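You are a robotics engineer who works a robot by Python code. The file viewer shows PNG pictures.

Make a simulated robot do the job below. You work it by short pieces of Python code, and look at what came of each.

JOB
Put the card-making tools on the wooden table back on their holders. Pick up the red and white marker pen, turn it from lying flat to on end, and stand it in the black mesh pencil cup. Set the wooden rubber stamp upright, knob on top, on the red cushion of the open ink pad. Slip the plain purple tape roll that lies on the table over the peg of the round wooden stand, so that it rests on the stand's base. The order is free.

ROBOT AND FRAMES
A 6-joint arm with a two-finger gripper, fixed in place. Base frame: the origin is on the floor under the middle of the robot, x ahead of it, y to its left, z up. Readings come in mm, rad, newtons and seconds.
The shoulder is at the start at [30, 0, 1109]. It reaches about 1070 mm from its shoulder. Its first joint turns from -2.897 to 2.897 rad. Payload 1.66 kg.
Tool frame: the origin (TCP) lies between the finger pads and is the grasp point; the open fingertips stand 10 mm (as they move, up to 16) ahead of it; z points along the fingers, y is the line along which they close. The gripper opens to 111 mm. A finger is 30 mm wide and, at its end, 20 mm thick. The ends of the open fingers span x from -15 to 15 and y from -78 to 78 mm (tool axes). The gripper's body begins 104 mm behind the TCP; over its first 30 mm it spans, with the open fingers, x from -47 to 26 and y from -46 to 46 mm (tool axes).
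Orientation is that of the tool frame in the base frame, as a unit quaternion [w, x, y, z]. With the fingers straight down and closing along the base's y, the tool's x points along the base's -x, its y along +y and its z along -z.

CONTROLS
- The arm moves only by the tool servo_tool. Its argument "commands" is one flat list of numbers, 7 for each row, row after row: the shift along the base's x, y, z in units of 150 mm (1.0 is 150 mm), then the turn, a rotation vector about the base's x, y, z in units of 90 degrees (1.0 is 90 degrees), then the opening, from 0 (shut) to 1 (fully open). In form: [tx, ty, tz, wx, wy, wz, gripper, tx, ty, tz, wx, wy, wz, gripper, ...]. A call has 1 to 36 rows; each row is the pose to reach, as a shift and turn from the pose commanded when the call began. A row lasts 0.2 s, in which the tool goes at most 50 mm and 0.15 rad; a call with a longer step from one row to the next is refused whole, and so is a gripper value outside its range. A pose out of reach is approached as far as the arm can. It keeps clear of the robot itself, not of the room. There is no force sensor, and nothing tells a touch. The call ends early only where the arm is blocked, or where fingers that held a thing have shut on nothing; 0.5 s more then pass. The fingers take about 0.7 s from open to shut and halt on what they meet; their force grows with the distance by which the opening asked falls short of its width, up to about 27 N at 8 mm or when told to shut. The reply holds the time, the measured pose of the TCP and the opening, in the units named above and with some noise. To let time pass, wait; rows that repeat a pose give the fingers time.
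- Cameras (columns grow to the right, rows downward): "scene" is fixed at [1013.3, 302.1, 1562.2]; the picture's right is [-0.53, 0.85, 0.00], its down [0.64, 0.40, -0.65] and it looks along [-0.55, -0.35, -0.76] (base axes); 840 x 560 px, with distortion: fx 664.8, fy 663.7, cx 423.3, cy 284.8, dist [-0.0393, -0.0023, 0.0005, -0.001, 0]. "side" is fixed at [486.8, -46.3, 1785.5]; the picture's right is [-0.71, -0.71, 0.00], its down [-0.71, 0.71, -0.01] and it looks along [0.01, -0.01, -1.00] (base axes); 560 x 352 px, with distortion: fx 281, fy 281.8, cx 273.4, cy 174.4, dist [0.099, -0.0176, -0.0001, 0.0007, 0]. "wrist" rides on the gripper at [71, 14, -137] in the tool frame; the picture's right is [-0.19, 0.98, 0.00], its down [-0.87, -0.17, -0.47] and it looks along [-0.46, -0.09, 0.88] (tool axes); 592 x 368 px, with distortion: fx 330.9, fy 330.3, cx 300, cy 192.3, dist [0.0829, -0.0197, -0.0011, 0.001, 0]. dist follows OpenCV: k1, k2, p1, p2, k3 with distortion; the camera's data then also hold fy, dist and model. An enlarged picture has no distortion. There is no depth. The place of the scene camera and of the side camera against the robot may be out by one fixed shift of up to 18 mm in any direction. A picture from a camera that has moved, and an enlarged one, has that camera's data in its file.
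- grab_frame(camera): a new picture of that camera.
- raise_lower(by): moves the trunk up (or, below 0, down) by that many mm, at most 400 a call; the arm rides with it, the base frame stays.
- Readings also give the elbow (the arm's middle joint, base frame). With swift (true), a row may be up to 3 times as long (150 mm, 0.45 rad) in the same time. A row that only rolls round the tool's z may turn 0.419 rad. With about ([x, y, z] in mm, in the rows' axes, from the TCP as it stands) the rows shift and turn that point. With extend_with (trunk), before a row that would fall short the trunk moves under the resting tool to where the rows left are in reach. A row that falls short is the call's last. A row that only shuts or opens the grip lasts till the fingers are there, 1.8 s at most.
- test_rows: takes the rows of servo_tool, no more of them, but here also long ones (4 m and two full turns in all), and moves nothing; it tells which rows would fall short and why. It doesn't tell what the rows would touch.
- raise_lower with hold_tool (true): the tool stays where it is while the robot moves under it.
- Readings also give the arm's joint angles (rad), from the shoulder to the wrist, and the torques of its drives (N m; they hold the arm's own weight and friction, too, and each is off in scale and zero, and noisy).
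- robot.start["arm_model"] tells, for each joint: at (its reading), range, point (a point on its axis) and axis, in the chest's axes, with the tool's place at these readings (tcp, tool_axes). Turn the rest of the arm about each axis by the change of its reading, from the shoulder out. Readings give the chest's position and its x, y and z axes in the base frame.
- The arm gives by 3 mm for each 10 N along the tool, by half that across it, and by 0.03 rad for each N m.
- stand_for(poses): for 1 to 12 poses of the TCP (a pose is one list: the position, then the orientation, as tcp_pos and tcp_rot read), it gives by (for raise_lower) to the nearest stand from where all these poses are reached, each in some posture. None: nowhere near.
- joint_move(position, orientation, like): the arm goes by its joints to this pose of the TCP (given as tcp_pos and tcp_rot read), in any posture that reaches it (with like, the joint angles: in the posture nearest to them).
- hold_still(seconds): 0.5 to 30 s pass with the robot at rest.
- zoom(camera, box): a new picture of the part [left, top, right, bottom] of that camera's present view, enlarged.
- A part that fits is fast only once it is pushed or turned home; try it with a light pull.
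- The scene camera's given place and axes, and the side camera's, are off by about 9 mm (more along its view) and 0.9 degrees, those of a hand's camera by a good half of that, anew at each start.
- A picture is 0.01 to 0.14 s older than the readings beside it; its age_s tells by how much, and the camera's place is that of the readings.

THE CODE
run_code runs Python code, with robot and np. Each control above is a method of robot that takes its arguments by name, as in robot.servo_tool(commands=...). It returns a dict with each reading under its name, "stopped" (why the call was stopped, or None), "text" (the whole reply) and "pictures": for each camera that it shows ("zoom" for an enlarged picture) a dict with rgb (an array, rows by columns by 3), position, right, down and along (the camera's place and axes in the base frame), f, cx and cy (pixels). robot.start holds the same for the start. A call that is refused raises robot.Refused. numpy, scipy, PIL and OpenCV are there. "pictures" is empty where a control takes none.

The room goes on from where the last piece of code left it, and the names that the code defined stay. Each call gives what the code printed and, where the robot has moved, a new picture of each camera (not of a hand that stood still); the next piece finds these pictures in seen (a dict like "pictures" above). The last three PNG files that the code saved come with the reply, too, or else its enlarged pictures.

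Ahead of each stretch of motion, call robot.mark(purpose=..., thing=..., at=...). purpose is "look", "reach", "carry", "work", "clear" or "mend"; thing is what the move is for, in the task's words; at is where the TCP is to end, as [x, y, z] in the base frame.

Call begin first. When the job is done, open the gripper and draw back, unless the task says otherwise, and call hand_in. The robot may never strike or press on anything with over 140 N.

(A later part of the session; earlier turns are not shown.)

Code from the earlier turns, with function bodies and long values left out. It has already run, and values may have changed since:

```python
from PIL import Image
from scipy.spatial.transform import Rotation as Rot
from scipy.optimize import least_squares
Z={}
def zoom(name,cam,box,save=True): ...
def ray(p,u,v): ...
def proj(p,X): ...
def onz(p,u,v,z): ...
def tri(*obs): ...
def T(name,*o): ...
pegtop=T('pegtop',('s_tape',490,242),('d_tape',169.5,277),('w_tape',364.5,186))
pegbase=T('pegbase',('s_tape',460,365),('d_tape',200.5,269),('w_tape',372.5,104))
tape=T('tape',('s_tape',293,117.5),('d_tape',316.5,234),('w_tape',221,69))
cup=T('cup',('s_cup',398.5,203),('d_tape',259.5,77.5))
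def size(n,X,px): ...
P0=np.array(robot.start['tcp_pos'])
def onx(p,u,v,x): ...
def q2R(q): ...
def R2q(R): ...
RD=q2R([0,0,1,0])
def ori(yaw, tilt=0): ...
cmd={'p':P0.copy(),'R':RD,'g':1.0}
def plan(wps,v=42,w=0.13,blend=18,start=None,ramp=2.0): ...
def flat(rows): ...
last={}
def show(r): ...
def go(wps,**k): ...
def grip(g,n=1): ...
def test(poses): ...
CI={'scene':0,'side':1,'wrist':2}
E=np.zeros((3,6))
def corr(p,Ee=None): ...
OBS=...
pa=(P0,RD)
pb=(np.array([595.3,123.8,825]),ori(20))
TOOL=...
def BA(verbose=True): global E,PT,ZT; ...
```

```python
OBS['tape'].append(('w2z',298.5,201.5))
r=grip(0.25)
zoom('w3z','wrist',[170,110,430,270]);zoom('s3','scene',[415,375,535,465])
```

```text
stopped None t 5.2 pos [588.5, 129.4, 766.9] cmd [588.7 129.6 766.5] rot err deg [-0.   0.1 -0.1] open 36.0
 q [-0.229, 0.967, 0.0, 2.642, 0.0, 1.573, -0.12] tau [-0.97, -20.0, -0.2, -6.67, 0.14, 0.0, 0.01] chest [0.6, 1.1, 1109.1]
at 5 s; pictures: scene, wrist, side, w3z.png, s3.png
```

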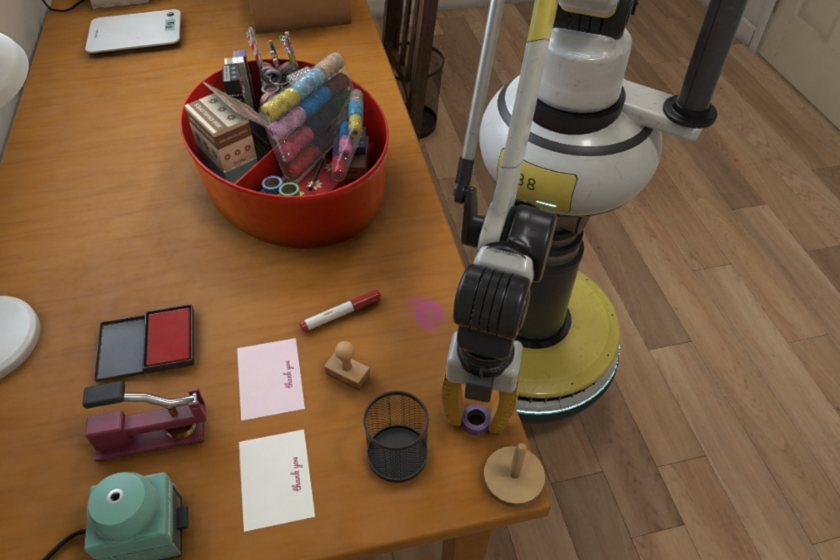

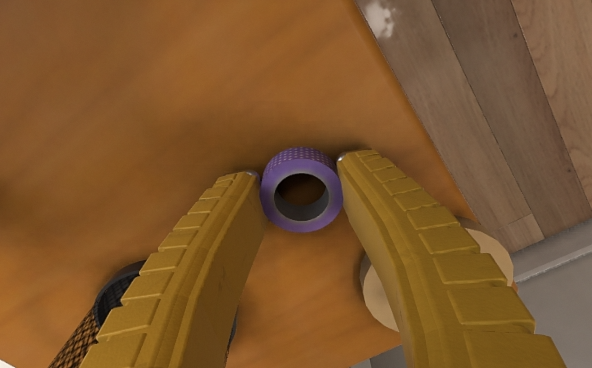

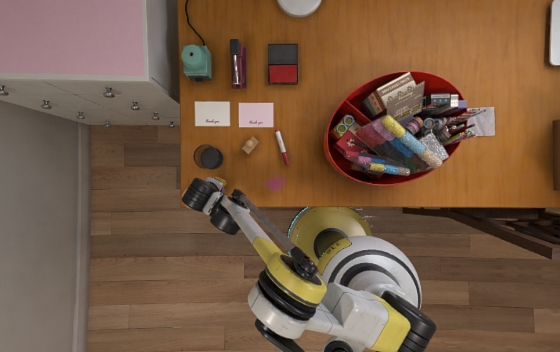

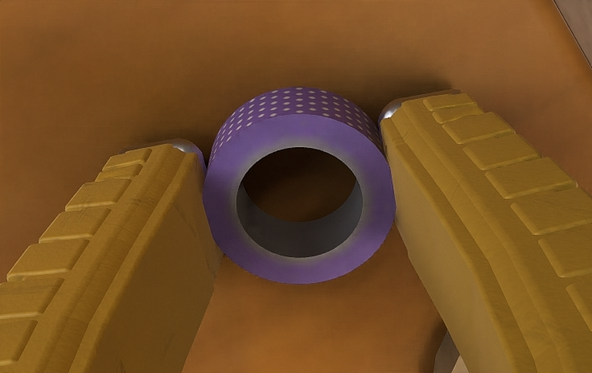

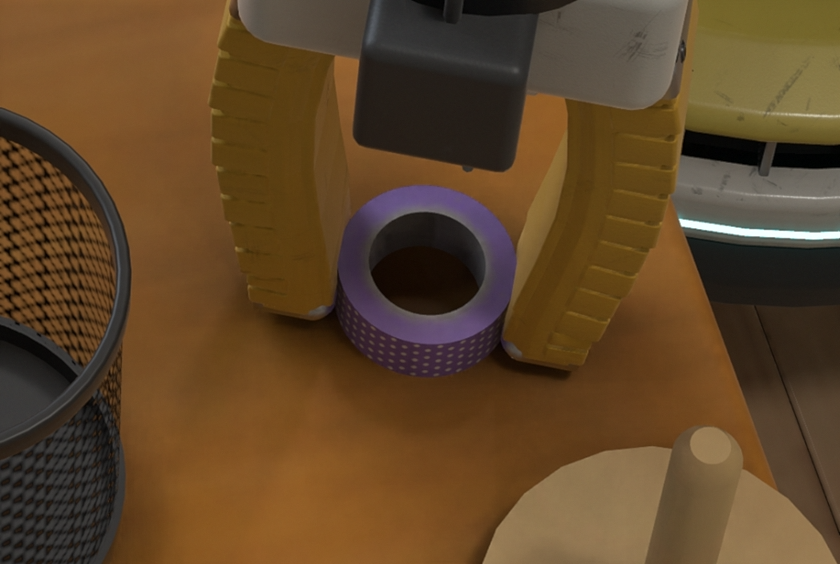

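```python
robot.mark(purpose='carry',thing='purple tape roll',at=[633.2,212.9,778])
r=go([((590,132,872),None,None),((633.2,212.9,872),None,None)],v=32,blend=14)
zoom('w4z','wrist',[170,110,430,270]);zoom('s4','scene',[450,410,585,510])
for n in ['w4z','s4']:
    print(n,proj(corr(Z[n]),[cmd['p']+[0,0,-3.2],PT['pegtop'],PT['pegbase']]))
```

```text
stopped None t 7.5 pos [634.5, 212.1, 872.6] cmd [633.2 212.9 872. ] rot err deg [-0.   0.1 -0.1] open 35.1
 q [-0.339, 0.86, 0.0, 2.302, 0.0, 1.573, -0.01] tau [-0.96, -21.34, 0.0, -9.99, 0.2, -0.04, 0.03] chest [0.7, 1.1, 1109.1]
w4z [[302.3 199.7]
 [300.7 139.1]
 [298.4  39.8]]
s4 [[458.3 135.9]
 [441.4 202.2]
 [401.1 361.3]]
at 7 s; pictures: scene, wrist, side, w4z.png, s4.png
```

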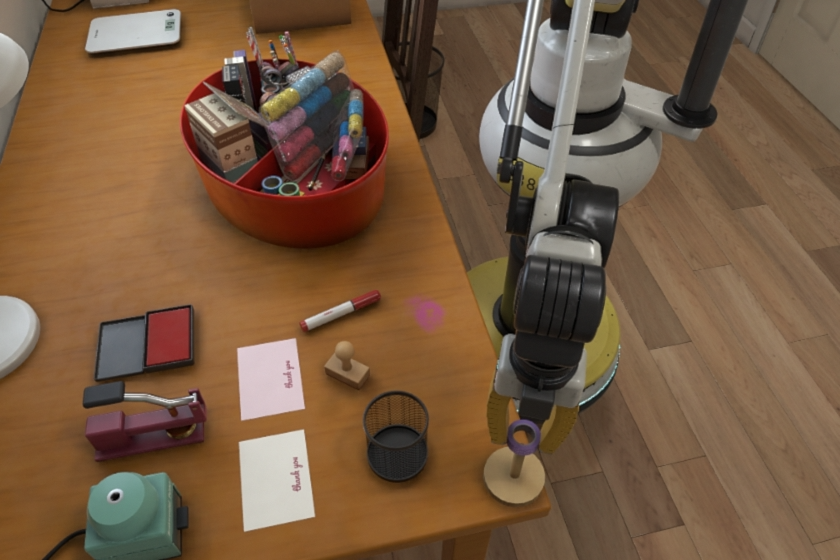

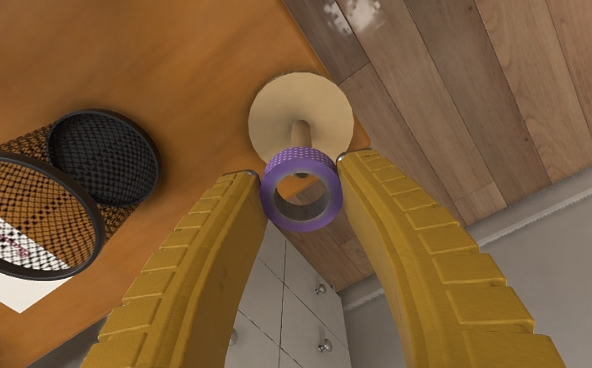

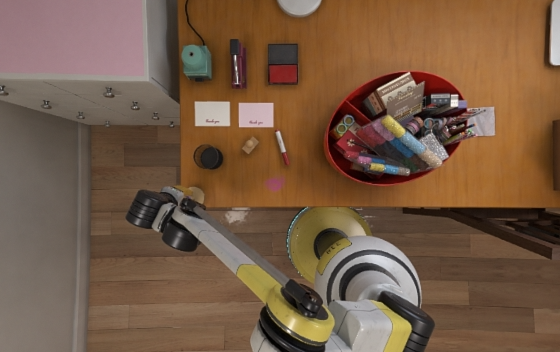

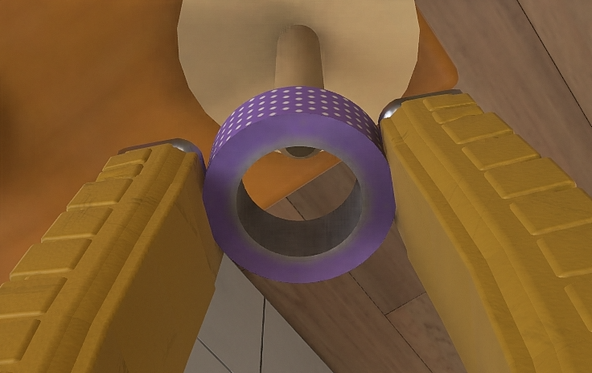

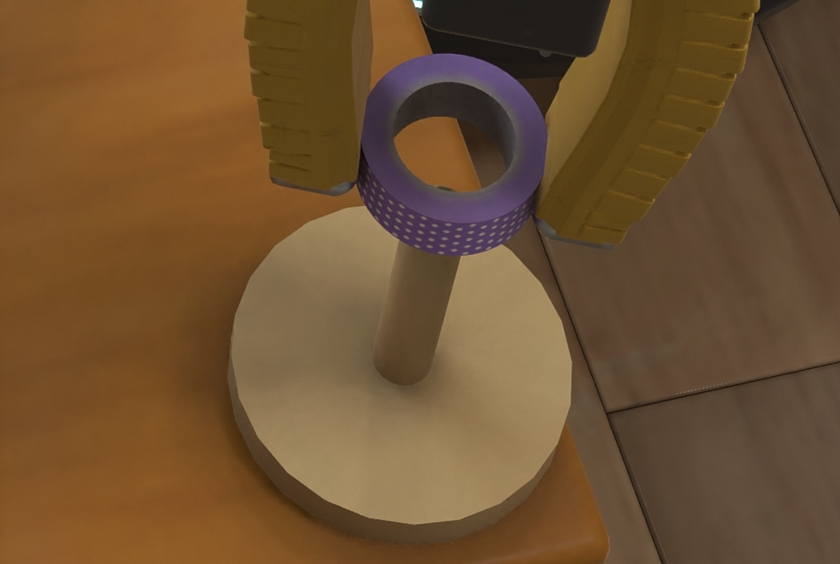

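```python
print(tri((corr(Z['w4z']),299.5,200.5),(corr(Z['s4']),454.5,137)))
r=go([((633.2,213.3,778.3),None,None)],v=16)
zoom('w5z','wrist',[170,110,430,310]);zoom('s5','scene',[450,410,585,510])
```

```text
(array([633.7, 212.4, 868.4]), [0.0, 0.0])
stopped None t 9.2 pos [632.9, 213.6, 780.5] cmd [633.2 213.3 778.3] rot err deg [-0.   0.1 -0.1] open 35.8
 q [-0.339, 1.04, 0.0, 2.461, 0.0, 1.573, -0.009] tau [-0.47, -20.03, -0.28, -6.11, 0.22, 0.2, -0.05] chest [0.3, 1.0, 1109.2]
at 9 s; pictures: scene, wrist, side, w5z.png, s5.png
```

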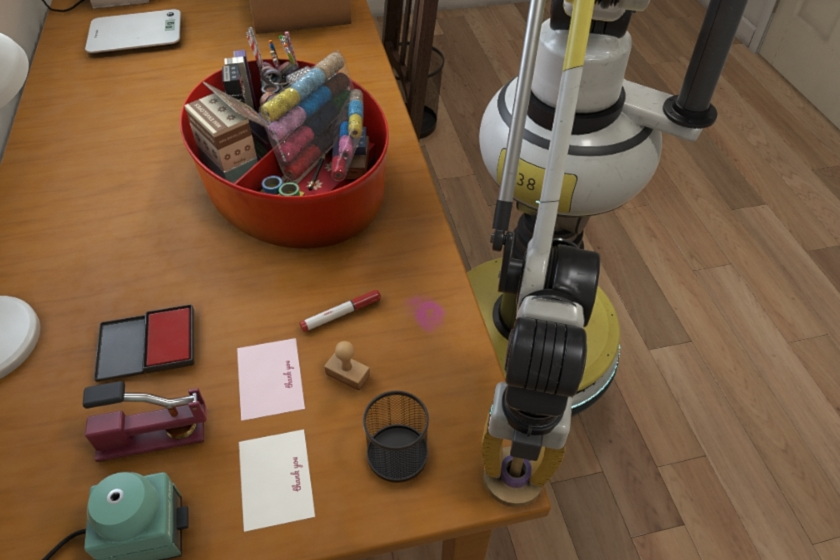

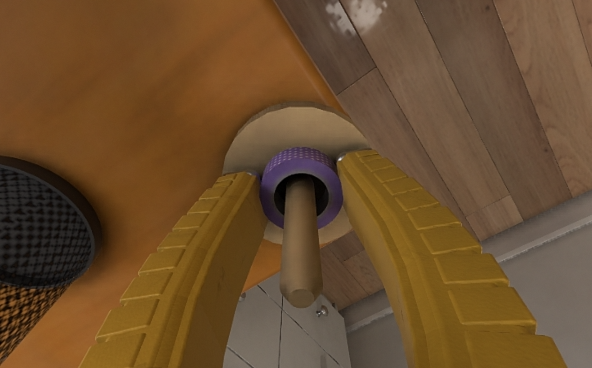

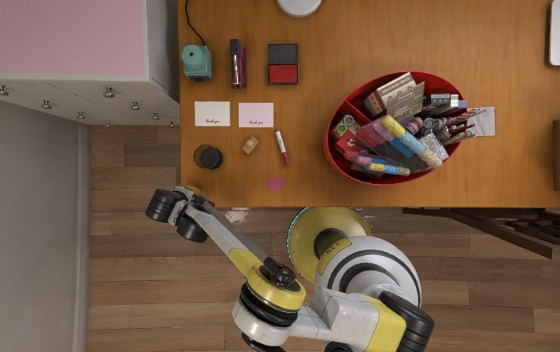

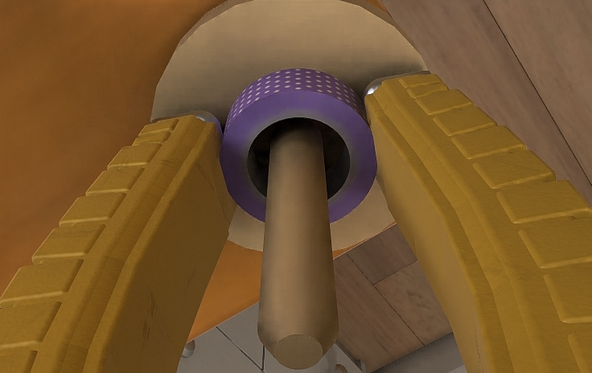

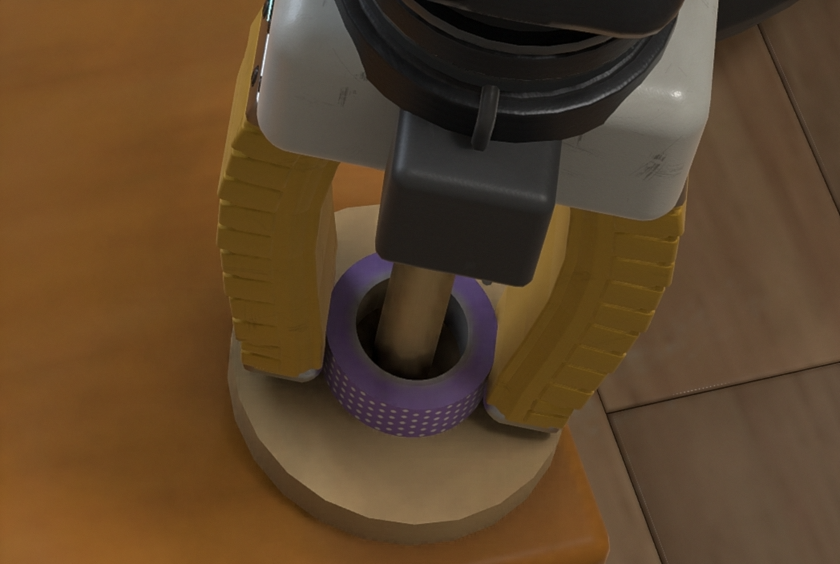

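```python
Z['w5z']['cam']='wrist';OBS['pegtop'].append(('w5z',298,351.5))
robot.mark(purpose='clear',thing='purple tape roll',at=[633.2,213.3,875])
grip(0.55)
go([((633.2,213.3,880),None,None)],v=38,ramp=1.5)
robot.mark(purpose='reach',thing='wooden rubber stamp',at=[620.6,-67.4,810])
r=go([((629,140,900),ori(17),None),((623,-20,900),ori(11),None),((620.6,-67.4,858),ori(10),None)],v=44)
zoom('w6z','wrist',[200,60,400,230]);zoom('s6','scene',[280,290,410,400]);zoom('s6b','scene',[450,410,585,510])
for n in ['w6z','s6']:
    print(n,proj(corr(Z[n]),[PT['knob'],PT['st0'],PT['st1'],PT['st2']]))
```

```text
stopped None t 10.0 pos [633.0, 214.2, 778.6] cmd [633.2 213.3 778.3] rot err deg [ 0.   0.  -0.1] open 61.1
 q [-0.34, 1.042, 0.0, 2.464, 0.0, 1.571, -0.007] tau [-0.49, -21.49, -0.04, -7.86, 0.28, 0.1, -0.06] chest [0.5, 1.0, 1109.0]
stopped None t 11.4 pos [633.8, 212.7, 880.4] cmd [633.2 213.3 880. ] rot err deg [ 0.1  0.1 -0.1] open 61.1
 q [-0.337, 0.845, 0.0, 2.286, 0.002, 1.573, -0.009] tau [-0.88, -21.12, -0.33, -9.61, 0.15, -0.01, 0.03] chest [0.7, 1.1, 1109.0]
stopped None t 13.8 pos [620.8, -67.1, 859.6] cmd [620.6 -67.4 858. ] rot err deg [ 0.  -0.1  0.1] open 61.1
 q [0.112, 0.798, 0.0, 2.428, 0.0, 1.569, -0.288] tau [-0.85, -19.18, -0.2, -8.83, 0.16, 0.03, 0.02] chest [0.7, 1.2, 1109.1]
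w6z [[296.8 218.5]
 [208.4 218.2]
 [389.1 204.9]
 [387.7 109.2]]
s6 [[418.6 310.9]
 [313.8 391.6]
 [488.6 478.6]
 [547.6 399.5]]
at 14 s; pictures: scene, wrist, side, w6z.png, s6.png, s6b.png
```

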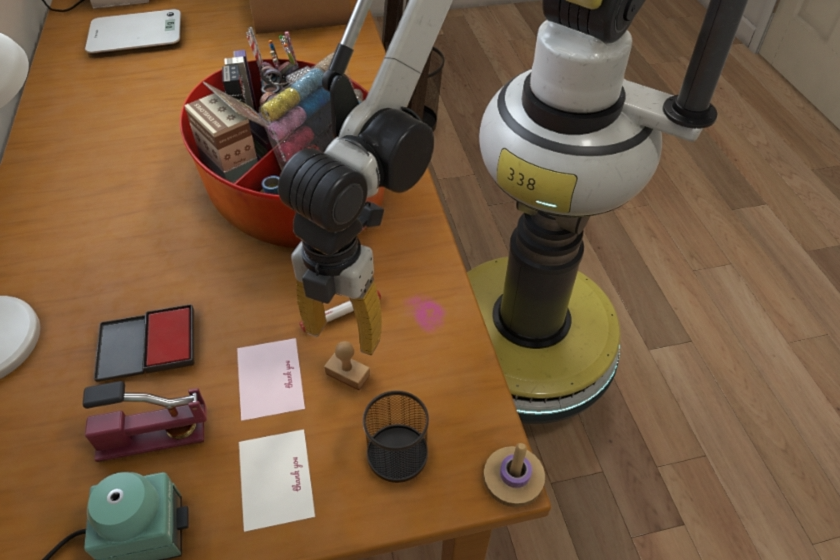

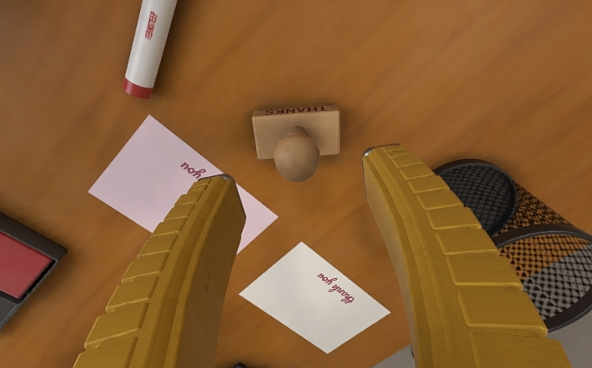

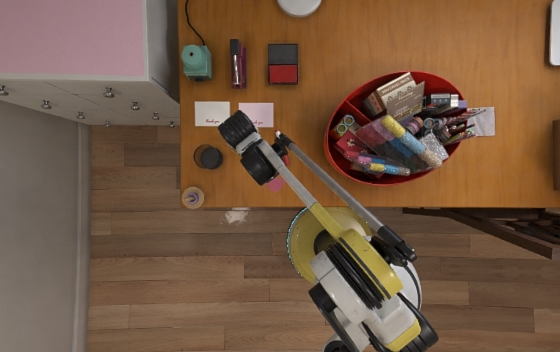

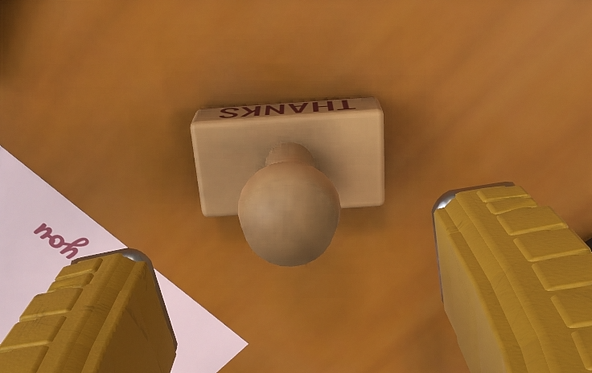

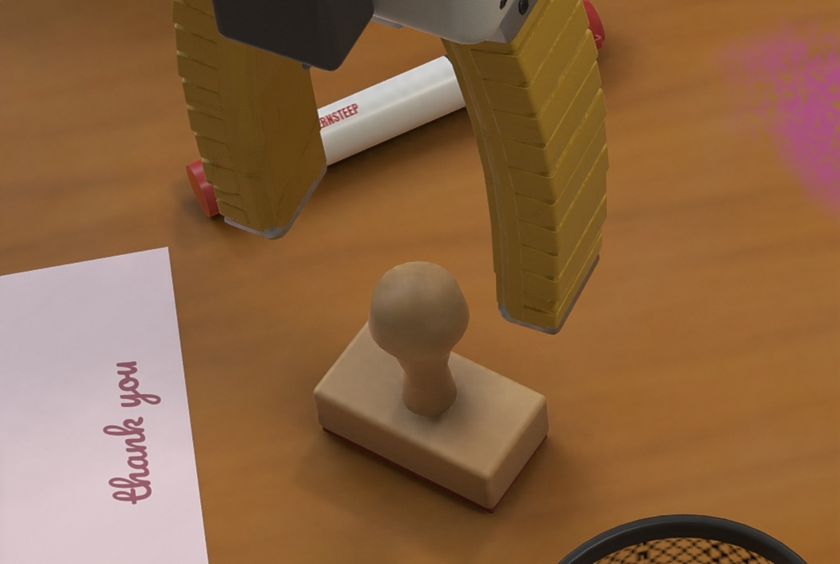

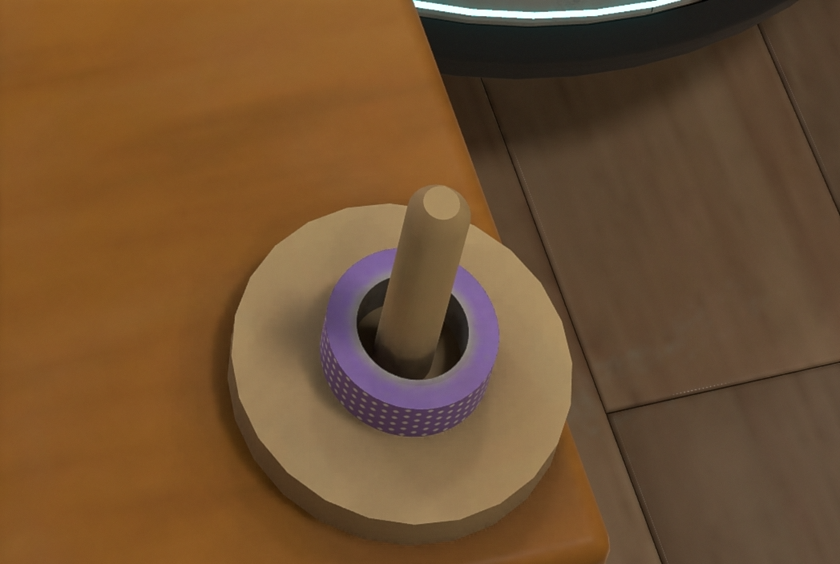

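```python
Z['w6']=dict(seen['wrist'],cam='wrist')
OBS['knob'].append(('w6z',289.5,214));OBS['st0'].append(('w6z',203,215));OBS['st1'].append(('w6z',384,204));OBS['st2'].append(('w6z',382,110))
OBS['c0'].append(('w6',149.5,114));OBS['c1'].append(('w6',278,217));OBS['c2'].append(('w6',88,191));OBS['c3'].append(('w6',301.5,241.5));OBS['c4'].append(('w6',390.5,312.5));OBS['c5'].append(('w6',238.5,294))
BA()
for n,a,b in [('w6z',(193,124),(382,110)),('w6z',(203,216),(384,205)),('d_pen',(179,109),(106,191)),('s_pen',(349,412),(503,488))]:
    d=onz(corr(Z[n]),*b,767)-onz(corr(Z[n]),*a,767);print('stamp dir',np.degrees(np.arctan2(d[1],d[0])))
d=PT['pad2']+PT['pad3']-PT['pad0']-PT['pad1'];print('pad dir',np.degrees(np.arctan2(d[1],d[0])),np.mean([PT['pad%d'%i] for i in range(4)],0))
zoom('s7','scene',[170,10,410,260]);zoom('d7','side',[310,60,500,200]);zoom('w6p','wrist',[90,0,230,125])
```

```text
[[  1.4  -3.1 -18.4   0.2   0.3  -0.3]
 [  3.2   5.3  -1.8  -0.2  -0.1   0.2]
 [ -1.4  -3.9   3.8   0.2   0.3  -0. ]] table 746.0482729412414 sd [1.2 0.6 0.5 1.  0.6 0.6 1.2 0.6 0.5 1.1] cost 30.89504289906117
pegtop [633.3 212.7 837.2] [0.2, 0.1, 0.1, 0.3]
pegbase [633.3 212.7 757.1] [0.3, 0.2, 0.3]
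tape [588.3 129.2 761.2] [0.2, 0.3, 0.3, 1.2, 0.8]
cup [687.7  64.5 842.2] [0.1, 0.1]
penA [ 592.8 -178.   754. ] [0.5, 0.6, 0.2]
penB [ 473.8 -114.4  754.3] [0.3, 0.4, 0.4]
knob [619.7 -69.  807.3] [0.1, 0.2, 0.2]
st0 [636.6 -97.8 765.8] [0.1, 0.2, 0.2]
st1 [633.3 -38.7 766.4] [0.2, 0.1, 0.2, 0.1]
st2 [602.5 -40.5 765.5] [0.1, 0.6, 0.4, 0.2]
pad0 [ 703.9 -392.9  758.5] [0.0, 0.0]
pad1 [ 660.5 -348.5  759. ] [0.2, 0.9, 0.8]
pad2 [ 730.1 -277.7  761.5] [0.6, 0.9, 1.6]
pad3 [ 773.  -322.3  759.8] [0.6, 0.3, 0.8]
c0 [ 609.2 -176.7  746. ] [0.4, 0.1, 0.4, 0.2]
c1 [699.4 -87.  746. ] [0.1, 0.1, 0.2]
c2 [ 672.1 -239.8  746. ] [0.2, 0.4, 0.6, 0.4]
c3 [725.9 -66.7 746.1] [0.1, 0.5, 0.7, 0.3]
c4 [815.5  23.  746.1] [0.4, 0.2, 0.3]
c5 [ 788.6 -130.   746. ] [0.0, 0.1, 0.1]
w1z (14, 33, 15) [-2.   0.5]
w1z (14, -33, 15) [ 0.6 -0.2]
w1z (-14, -33, 15) [1.2 0.4]
w1z (-14, 33, 15) [-1.8  1.2]
s1 (-14, -33, 15) [1.2 0.4]
s1 (-14, 33, 15) [-1.7 -0.5]
s_grip (-14, 58, 10) [-3.2 -2.6]
s_grip (-14, -58, 10) [4.2 1.5]
w_all (14, 58, 10) [-1.8  1. ]
w_all (14, -58, 10) [ 4.1 -0.8]
d_grip (-14, -76, 4) [0.1 1.7]
d_grip (14, -76, 4) [0.2 1.7]
stamp dir 93.50655252350691
stamp dir 92.93074871774998
stamp dir 93.15779369487836
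stamp dir 93.31411445572982
pad dir 45.557893136837585 [ 716.9 -335.3  759.7]
at 14 s; pictures: s7.png, d7.png, w6p.png
```

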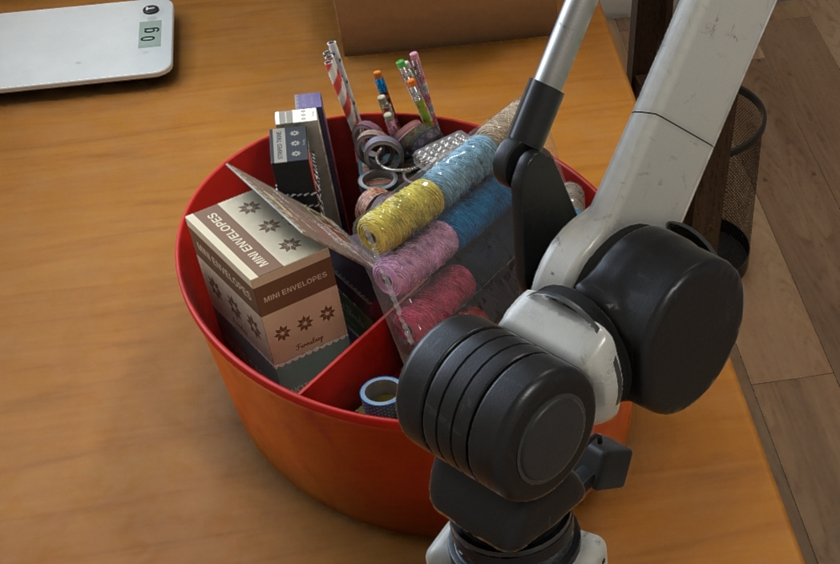

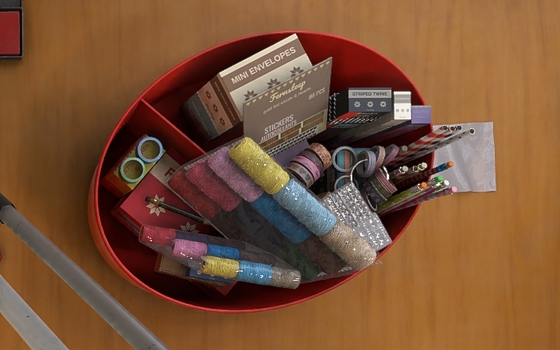

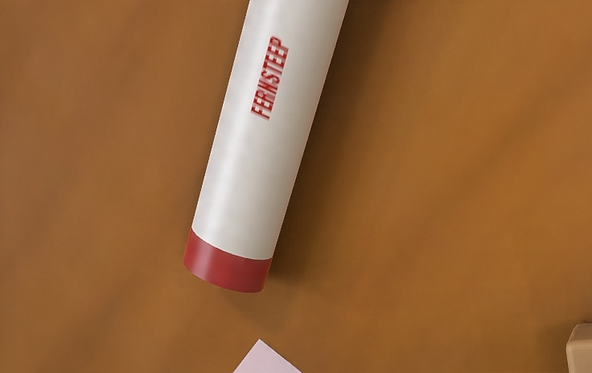

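```python
Z['sS']=dict(robot.start['pictures']['scene'],cam='scene')
def TC(name,*o):
    X,r=tri(*[(corr(Z[n]),u,v) for n,u,v in o]);print(name,X,r,'az',np.degrees(np.arctan2(X[1],X[0]-30)).round(1),'r',np.hypot(X[1],X[0]-30).round());return X
TC('twine',('s7',372,232),('d7',238,145));TC('glit y',('sS',356,133),('d7',205,265));TC('glit p',('sS',338,178),('d7',142,235));TC('env',('s7',249,283),('d7',219,73));TC('rim',('s7',298,397),('d7',141,98))
robot.mark(purpose='reach',thing='wooden rubber stamp',at=[619.7,-69,809])
go([((619.7,-69,809),None,0.5)],v=25)
grip(0.1)
zoom('w8z','wrist',[200,90,400,260]);zoom('s8','scene',[280,290,410,400])
```

```text
twine [ 367.1 -403.8  933.8] [0.6, 0.6] az -50.1 r 526.0
glit y [ 283.9 -287.1  885. ] [0.2, 0.2] az -48.5 r 383.0
glit p [ 363.5 -267.5  850.1] [1.3, 1.3] az -38.7 r 428.0
env [ 443.4 -459.9  912.6] [0.0, 0.0] az -48.1 r 618.0
rim [ 488.9 -383.9  871.8] [2.1, 2.1] az -39.9 r 598.0
stopped None t 15.1 pos [619.7, -69.2, 807.8] cmd [619.7 -69.  809. ] rot err deg [-0.1 -0.2  0.1] open 56.5
 q [0.117, 0.904, 0.0, 2.525, 0.0, 1.567, -0.293] tau [-0.49, -20.34, 0.08, -7.98, 0.22, -0.03, -0.05] chest [0.6, 1.1, 1109.1]
stopped None t 16.0 pos [621.0, -69.0, 807.0] cmd [619.7 -69.  809. ] rot err deg [-0.1 -0.2  0.2] open 20.0
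 q [0.117, 0.902, 0.0, 2.524, 0.0, 1.567, -0.295] tau [-0.68, -20.03, -0.1, -7.89, 0.27, -0.06, 0.05] chest [0.6, 1.1, 1109.1]
at 16 s; pictures: scene, wrist, side, w8z.png, s8.png
```

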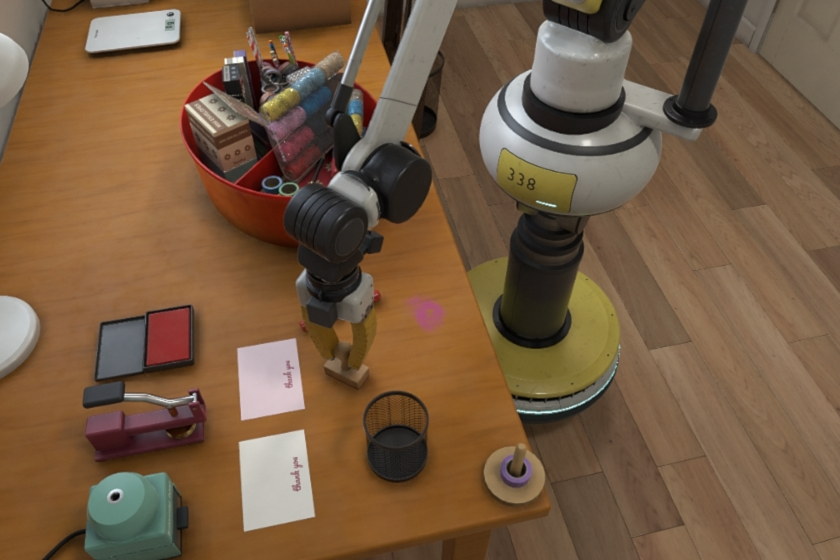

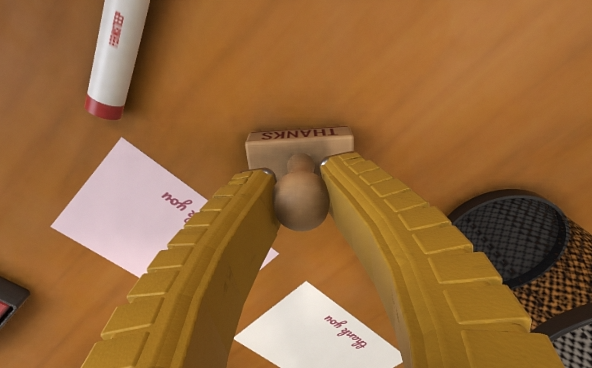

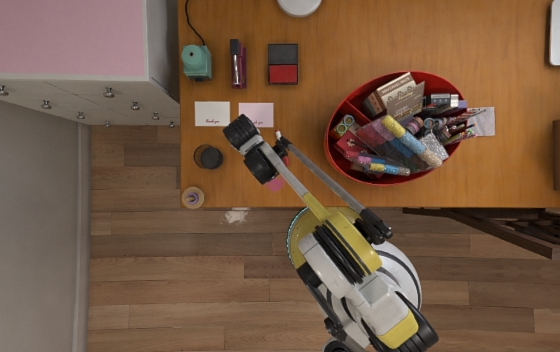

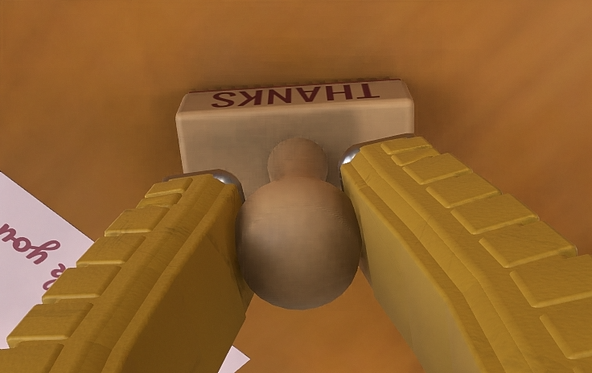

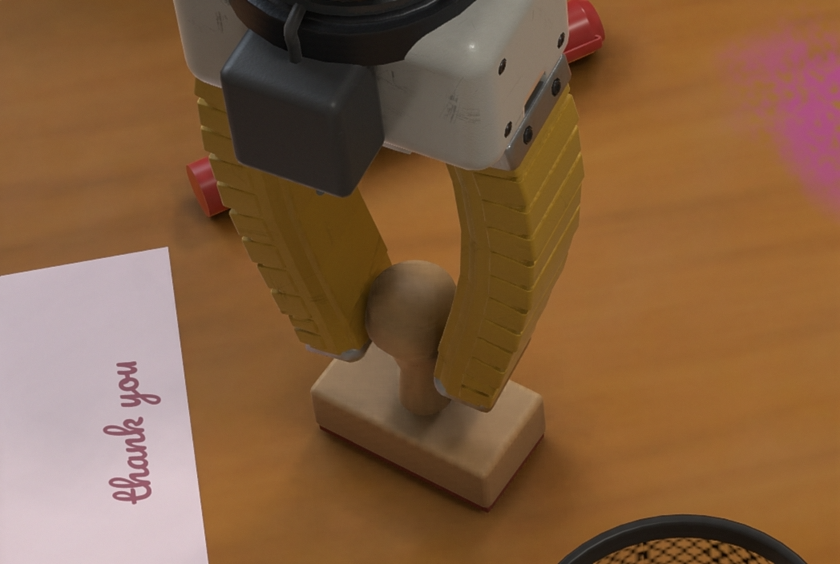

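```python
robot.mark(purpose='carry',thing='wooden rubber stamp',at=[716.9,-335.3,822])
go([((621,-73,862),None,None),((712,-322,868),ori(-36),None),((716.9,-335.3,848),ori(-37.7),None)],v=36,w=0.11,blend=14)
zoom('w9z','wrist',[170,40,430,240]);zoom('s9','scene',[100,265,230,385])
for n in ['w9z','s9']:
    print(n,proj(corr(Z[n]),[PT['pad%d'%i] for i in range(4)]))
```

```text
stopped stopped in row 7: the held thing left the tool; the commanded pose is now the measured one t 17.8 pos [670.6, -206.1, 865.6] cmd [ 716.9 -335.3  848. ] rot err deg [ 0.1  0.2 23.2] open 11.7
 q [0.311, 0.941, 0.0, 2.236, 0.0, 1.574, -0.058] tau [-0.7, -22.43, -0.22, -10.17, 0.15, 0.0, -0.07] chest [0.5, 1.4, 1109.1]
time: 17.8
tcp_pos: [670.6, -206.1, 865.6]
tcp_rot: [-0.002, 0.126, 0.992, 0.0]
opening: 11.7
joint angles: [0.311, 0.941, 0.0, 2.236, 0.0, 1.574, -0.058]
joint torques: [-0.7, -22.43, -0.22, -10.17, 0.15, 0.0, -0.07]
elbow: [316.6, -93.7, 1328.9]
joints allow a turn about the tool's z of: [2.967, -2.967]
trunk travel left (down, up): [-106.0, 484.0]
chest position: [0.5, 1.4, 1109.1]
chest axes: [[1.0, 0.0, 0.0002], [0.0, 1.0, -0.0003], [-0.0002, 0.0003, 1.0]]
stopped in row 7: the held thing left the tool; the commanded pose is now the measured one
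w9z [[-24.3 391.2]
 [ -7.2 283.7]
 [213.1 349.6]
 [176.6 444.3]]
s9 [[347.5 231.6]
 [537.5 201.1]
 [537.1 434.2]
 [336.4 469.3]]
at 18 s; pictures: scene, wrist, side, w9z.png, s9.png
```

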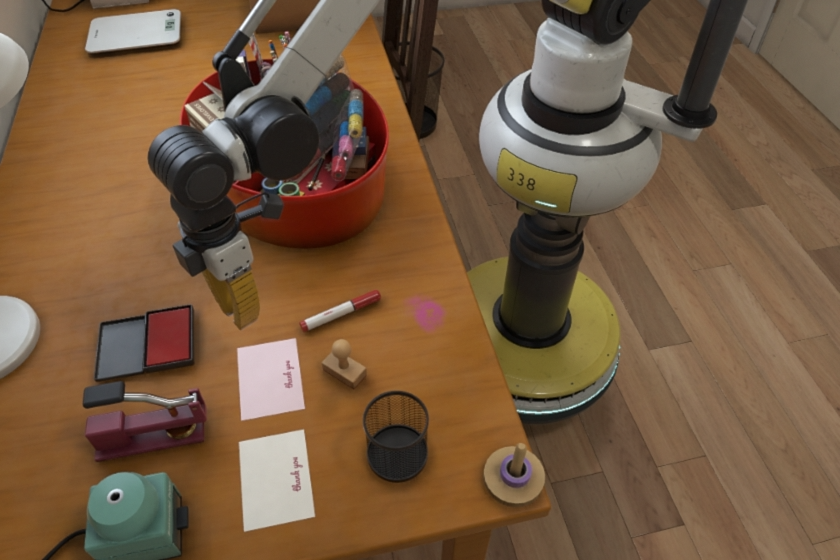

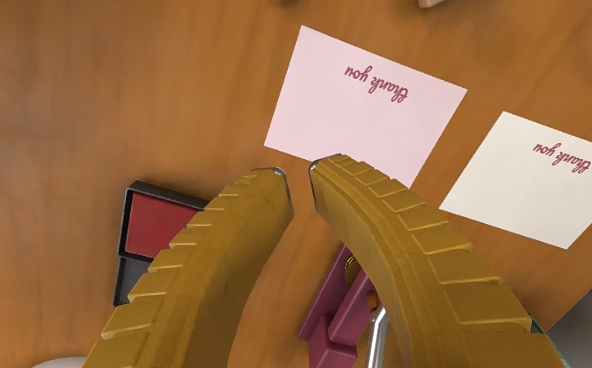

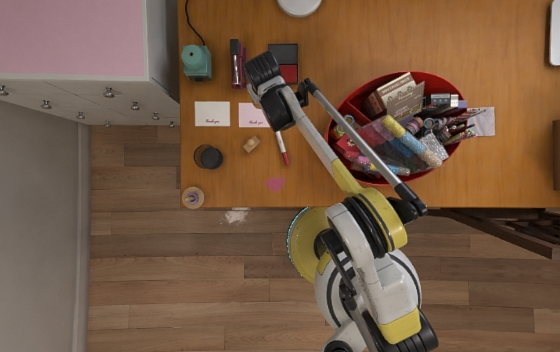

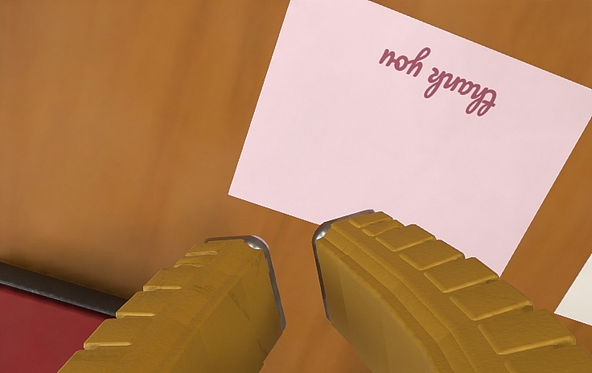

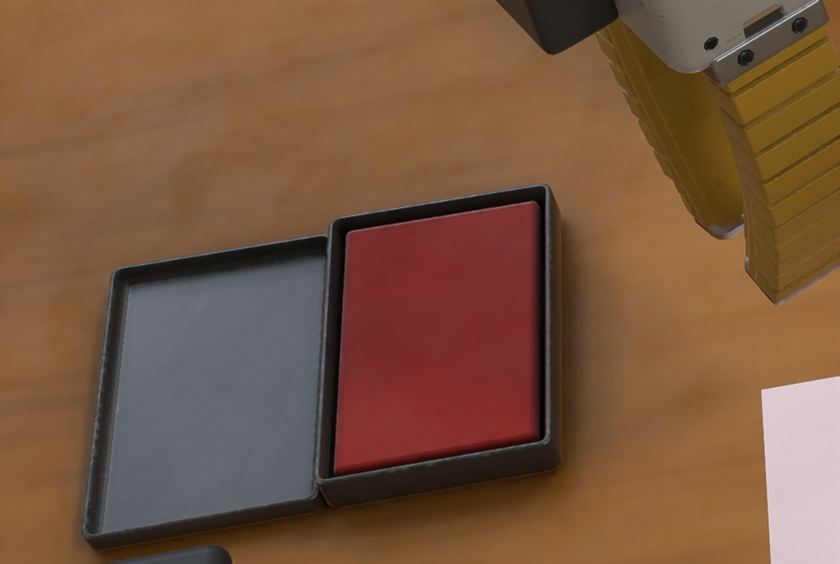

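```python
rs=[robot.grab_frame(camera='wrist') for i in range(8)]
print([r.get('tcp_pos') for r in rs],[r.get('tcp_rot') for r in rs][:3], rs[0].keys())
Z['w9']=dict(rs[-1]['pictures']['wrist'],cam='wrist')
zoom('s10','scene',[280,290,410,400]);zoom('d10','side',[225,120,300,172]);zoom('w10','wrist',[90,150,250,330])
```

```text
[None, None, None, None, None, None, None, None] [None, None, None] dict_keys(['stopped', 'text', 'taken', 'pictures'])
at 18 s; pictures: s10.png, d10.png, w10.png
```

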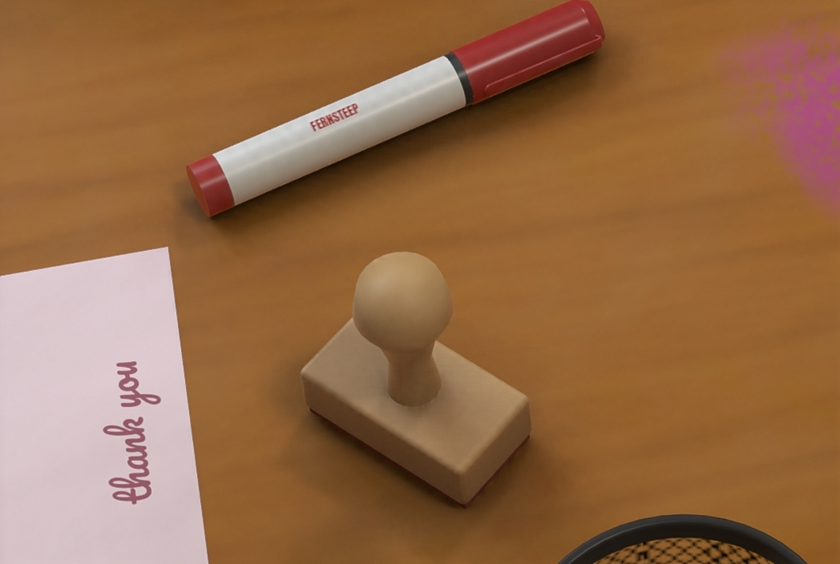

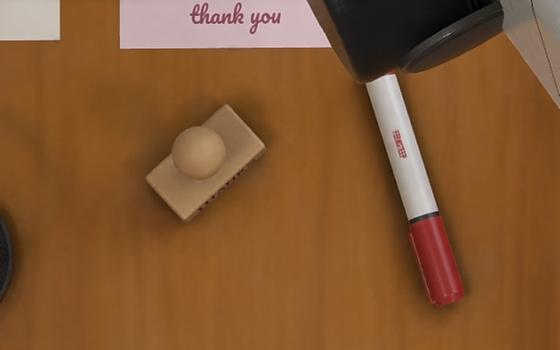

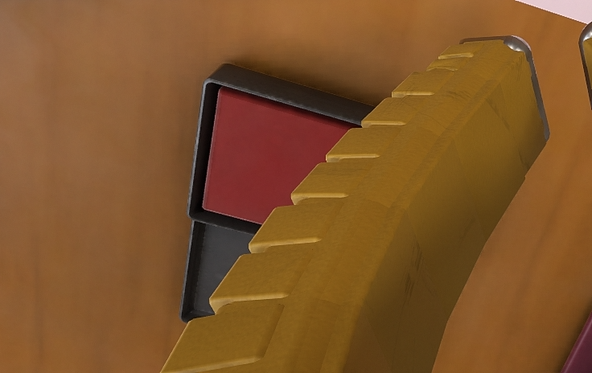

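```python
cmd.update(p=np.array([670.6,-206.1,865.6]),R=q2R([-0.002,0.126,0.992,0.0]),g=0.1)
OBS['pad0'].append(('w10',203,208));OBS['pad1'].append(('w10',219.5,89))
OBS['c0'].append(('w9',302,25));OBS['c1'].append(('w9',467.5,89.5));OBS['c2'].append(('w9',264,145));OBS['c3'].append(('w9',503,111));OBS['c5'].append(('w9',439,208))
BA()
k2=TC('knob',('s10',403,300.5),('d10',198.5,152.5))
a=TC('a',('s10',301.5,371),('d10',226.5,103));b=TC('b',('s10',461,474),('d10',145,178));c=TC('c',('s10',529,398),('d10',185,221));
print((a+c)/2,np.degrees(np.arctan2(*(b-a)[1::-1])),np.linalg.norm(b-a))
print(TC('padrim',('s_pad',661,77),('d_pad',363,294),('w10',205,80)))
for z in (744,746,748,750,764,766):print(z,proj(corr(Z['s10']),[*b[:2],z]))
```

```text
[[  1.2  -2.7 -18.1   0.2   0.3  -0.3]
 [  3.2   5.5  -1.6  -0.2  -0.1   0.3]
 [ -1.1  -4.    4.    0.1   0.3  -0. ]] table 746.3853344495507 sd [1.2 0.6 0.5 1.  0.6 0.5 1.2 0.5 0.5 1.1] cost 33.864004615044934
pegtop [633.1 212.8 837.3] [0.2, 0.1, 0.2, 0.4]
pegbase [633.1 212.8 757.4] [0.2, 0.2, 0.3]
tape [588.1 129.4 761.5] [0.3, 0.3, 0.4, 1.3, 0.9]
cup [687.4  64.6 842.4] [0.2, 0.2]
penA [ 592.4 -177.7  754.3] [0.5, 0.6, 0.2]
penB [ 473.4 -114.1  754.6] [0.3, 0.4, 0.3]
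knob [619.4 -68.7 807.7] [0.2, 0.1, 0.2]
st0 [636.2 -97.5 766.2] [0.1, 0.1, 0.2]
st1 [633.  -38.5 766.6] [0.2, 0.1, 0.0, 0.1]
st2 [602.2 -40.3 765.7] [0.1, 0.6, 0.5, 0.4]
pad0 [ 703.2 -392.7  758.9] [0.2, 0.2, 0.4]
pad1 [ 659.7 -348.5  759.4] [0.6, 0.6, 0.9, 1.0]
pad2 [ 729.5 -277.4  761.8] [0.6, 0.8, 1.6]
pad3 [ 772.4 -322.1  760.1] [0.6, 0.3, 0.8]
c0 [ 608.8 -176.4  746.4] [0.4, 0.2, 0.3, 0.3, 0.4]
c1 [698.9 -86.7 746.4] [0.1, 0.2, 0.3, 0.5]
c2 [ 671.6 -239.6  746.3] [0.2, 0.4, 0.6, 0.6, 0.2]
c3 [725.5 -66.6 746.4] [0.1, 0.5, 0.6, 0.3, 0.1]
c4 [815.1  23.  746.4] [0.4, 0.2, 0.4]
c5 [ 788.2 -129.7  746.4] [0.1, 0.2, 0.1, 0.5]
w1z (14, 33, 15) [-2.2  0.6]
w1z (14, -33, 15) [ 0.3 -0.1]
w1z (-14, -33, 15) [1.  0.5]
w1z (-14, 33, 15) [-2.   1.3]
s1 (-14, -33, 15) [1.  0.6]
s1 (-14, 33, 15) [-1.9 -0.3]
s_grip (-14, 58, 10) [-3.4 -2.7]
s_grip (-14, -58, 10) [4.  1.4]
w_all (14, 58, 10) [-1.9  1. ]
w_all (14, -58, 10) [ 3.9 -0.6]
d_grip (-14, -76, 4) [0.2 1.5]
d_grip (14, -76, 4) [0.3 1.5]
knob [619.2 -74.2 808.2] [0.1, 0.1] az -7.2 r 594.0
a [ 633.  -104.7  766.8] [0.3, 0.3] az -9.8 r 612.0
b [635.9 -45.7 766.2] [0.1, 0.1] az -4.3 r 608.0
c [604.6 -44.5 765.6] [0.2, 0.2] az -4.4 r 576.0
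[618.8 -74.6 766.2] 87.09427692643324 59.05515341718214
padrim [ 653.5 -349.7  761.3] [0.9, 0.3, 1.0] az -29.3 r 715.0
[ 653.5 -349.7  761.3]
744 [[467.  516.5]]
746 [[466.5 512.8]]
748 [[466. 509.]]
750 [[465.5 505.3]]
764 [[461.9 478.6]]
766 [[461.4 474.7]]
at 18 s; pictures: none, as the robot has not moved
```

```python
robot.mark(purpose='mend',thing='wooden rubber stamp',at=[619,-74.4,767])
go([((619,-74.4,866),ori(-2.9),0.8),((619,-74.4,767),None,0.8)],v=32,blend=10)
zoom('w11z','wrist',[170,90,430,290]);zoom('s11','scene',[280,300,410,410])
```

```text
stopped None t 20.3 pos [617.5, -74.7, 766.4] cmd [619.  -74.4 767. ] rot err deg [-0.  -0.2  0. ] open 89.6
 q [0.126, 0.993, 0.0, 2.599, 0.002, 1.567, -0.075] tau [-1.13, -20.4, -0.33, -7.16, 0.21, 0.02, 0.02] chest [0.6, 1.1, 1109.1]
at 20 s; pictures: scene, wrist, side, w11z.png, s11.png
```

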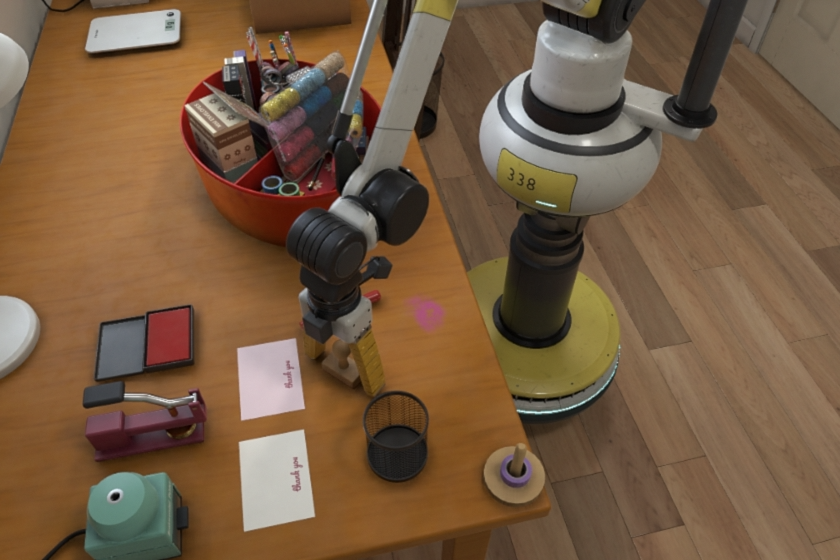

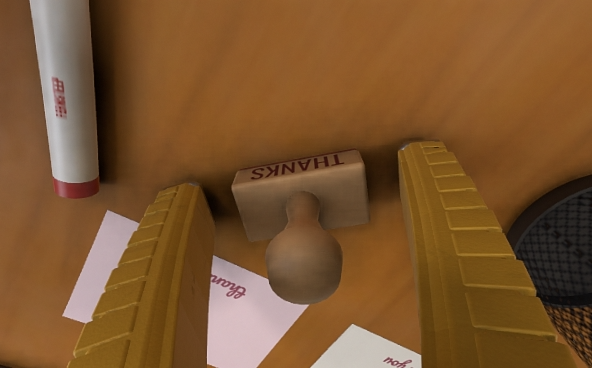

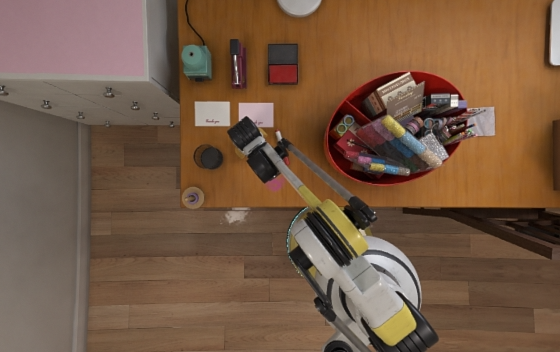

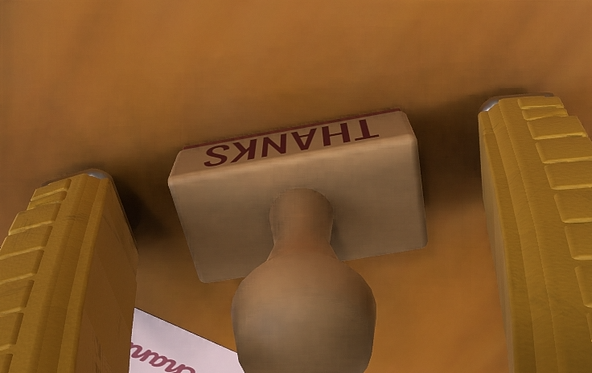

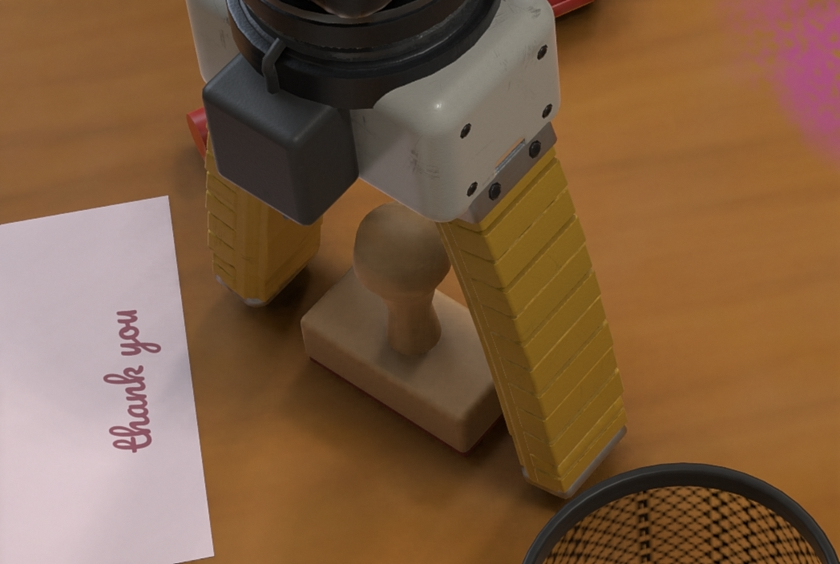

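```python
Z['w11']=dict(seen['wrist'],cam='wrist')
zoom('w11p','wrist',[0,0,200,220],save=False)
grip(0.0)
zoom('w12z','wrist',[170,90,430,290]);zoom('s12','scene',[280,300,410,410]);Image.fromarray(Z['w11p']['rgb']).save('w11p.png')
```

```text
stopped None t 21.4 pos [617.9, -74.5, 766.8] cmd [619.  -74.4 767. ] rot err deg [ 0.1 -0.2  0. ] open 58.4
 q [0.126, 0.993, 0.0, 2.597, 0.002, 1.567, -0.075] tau [-0.29, -20.72, -0.26, -7.0, 0.17, -0.01, -0.06] chest [0.7, 1.1, 1109.0]
at 21 s; pictures: scene, wrist, side, w12z.png, s12.png, w11p.png
```

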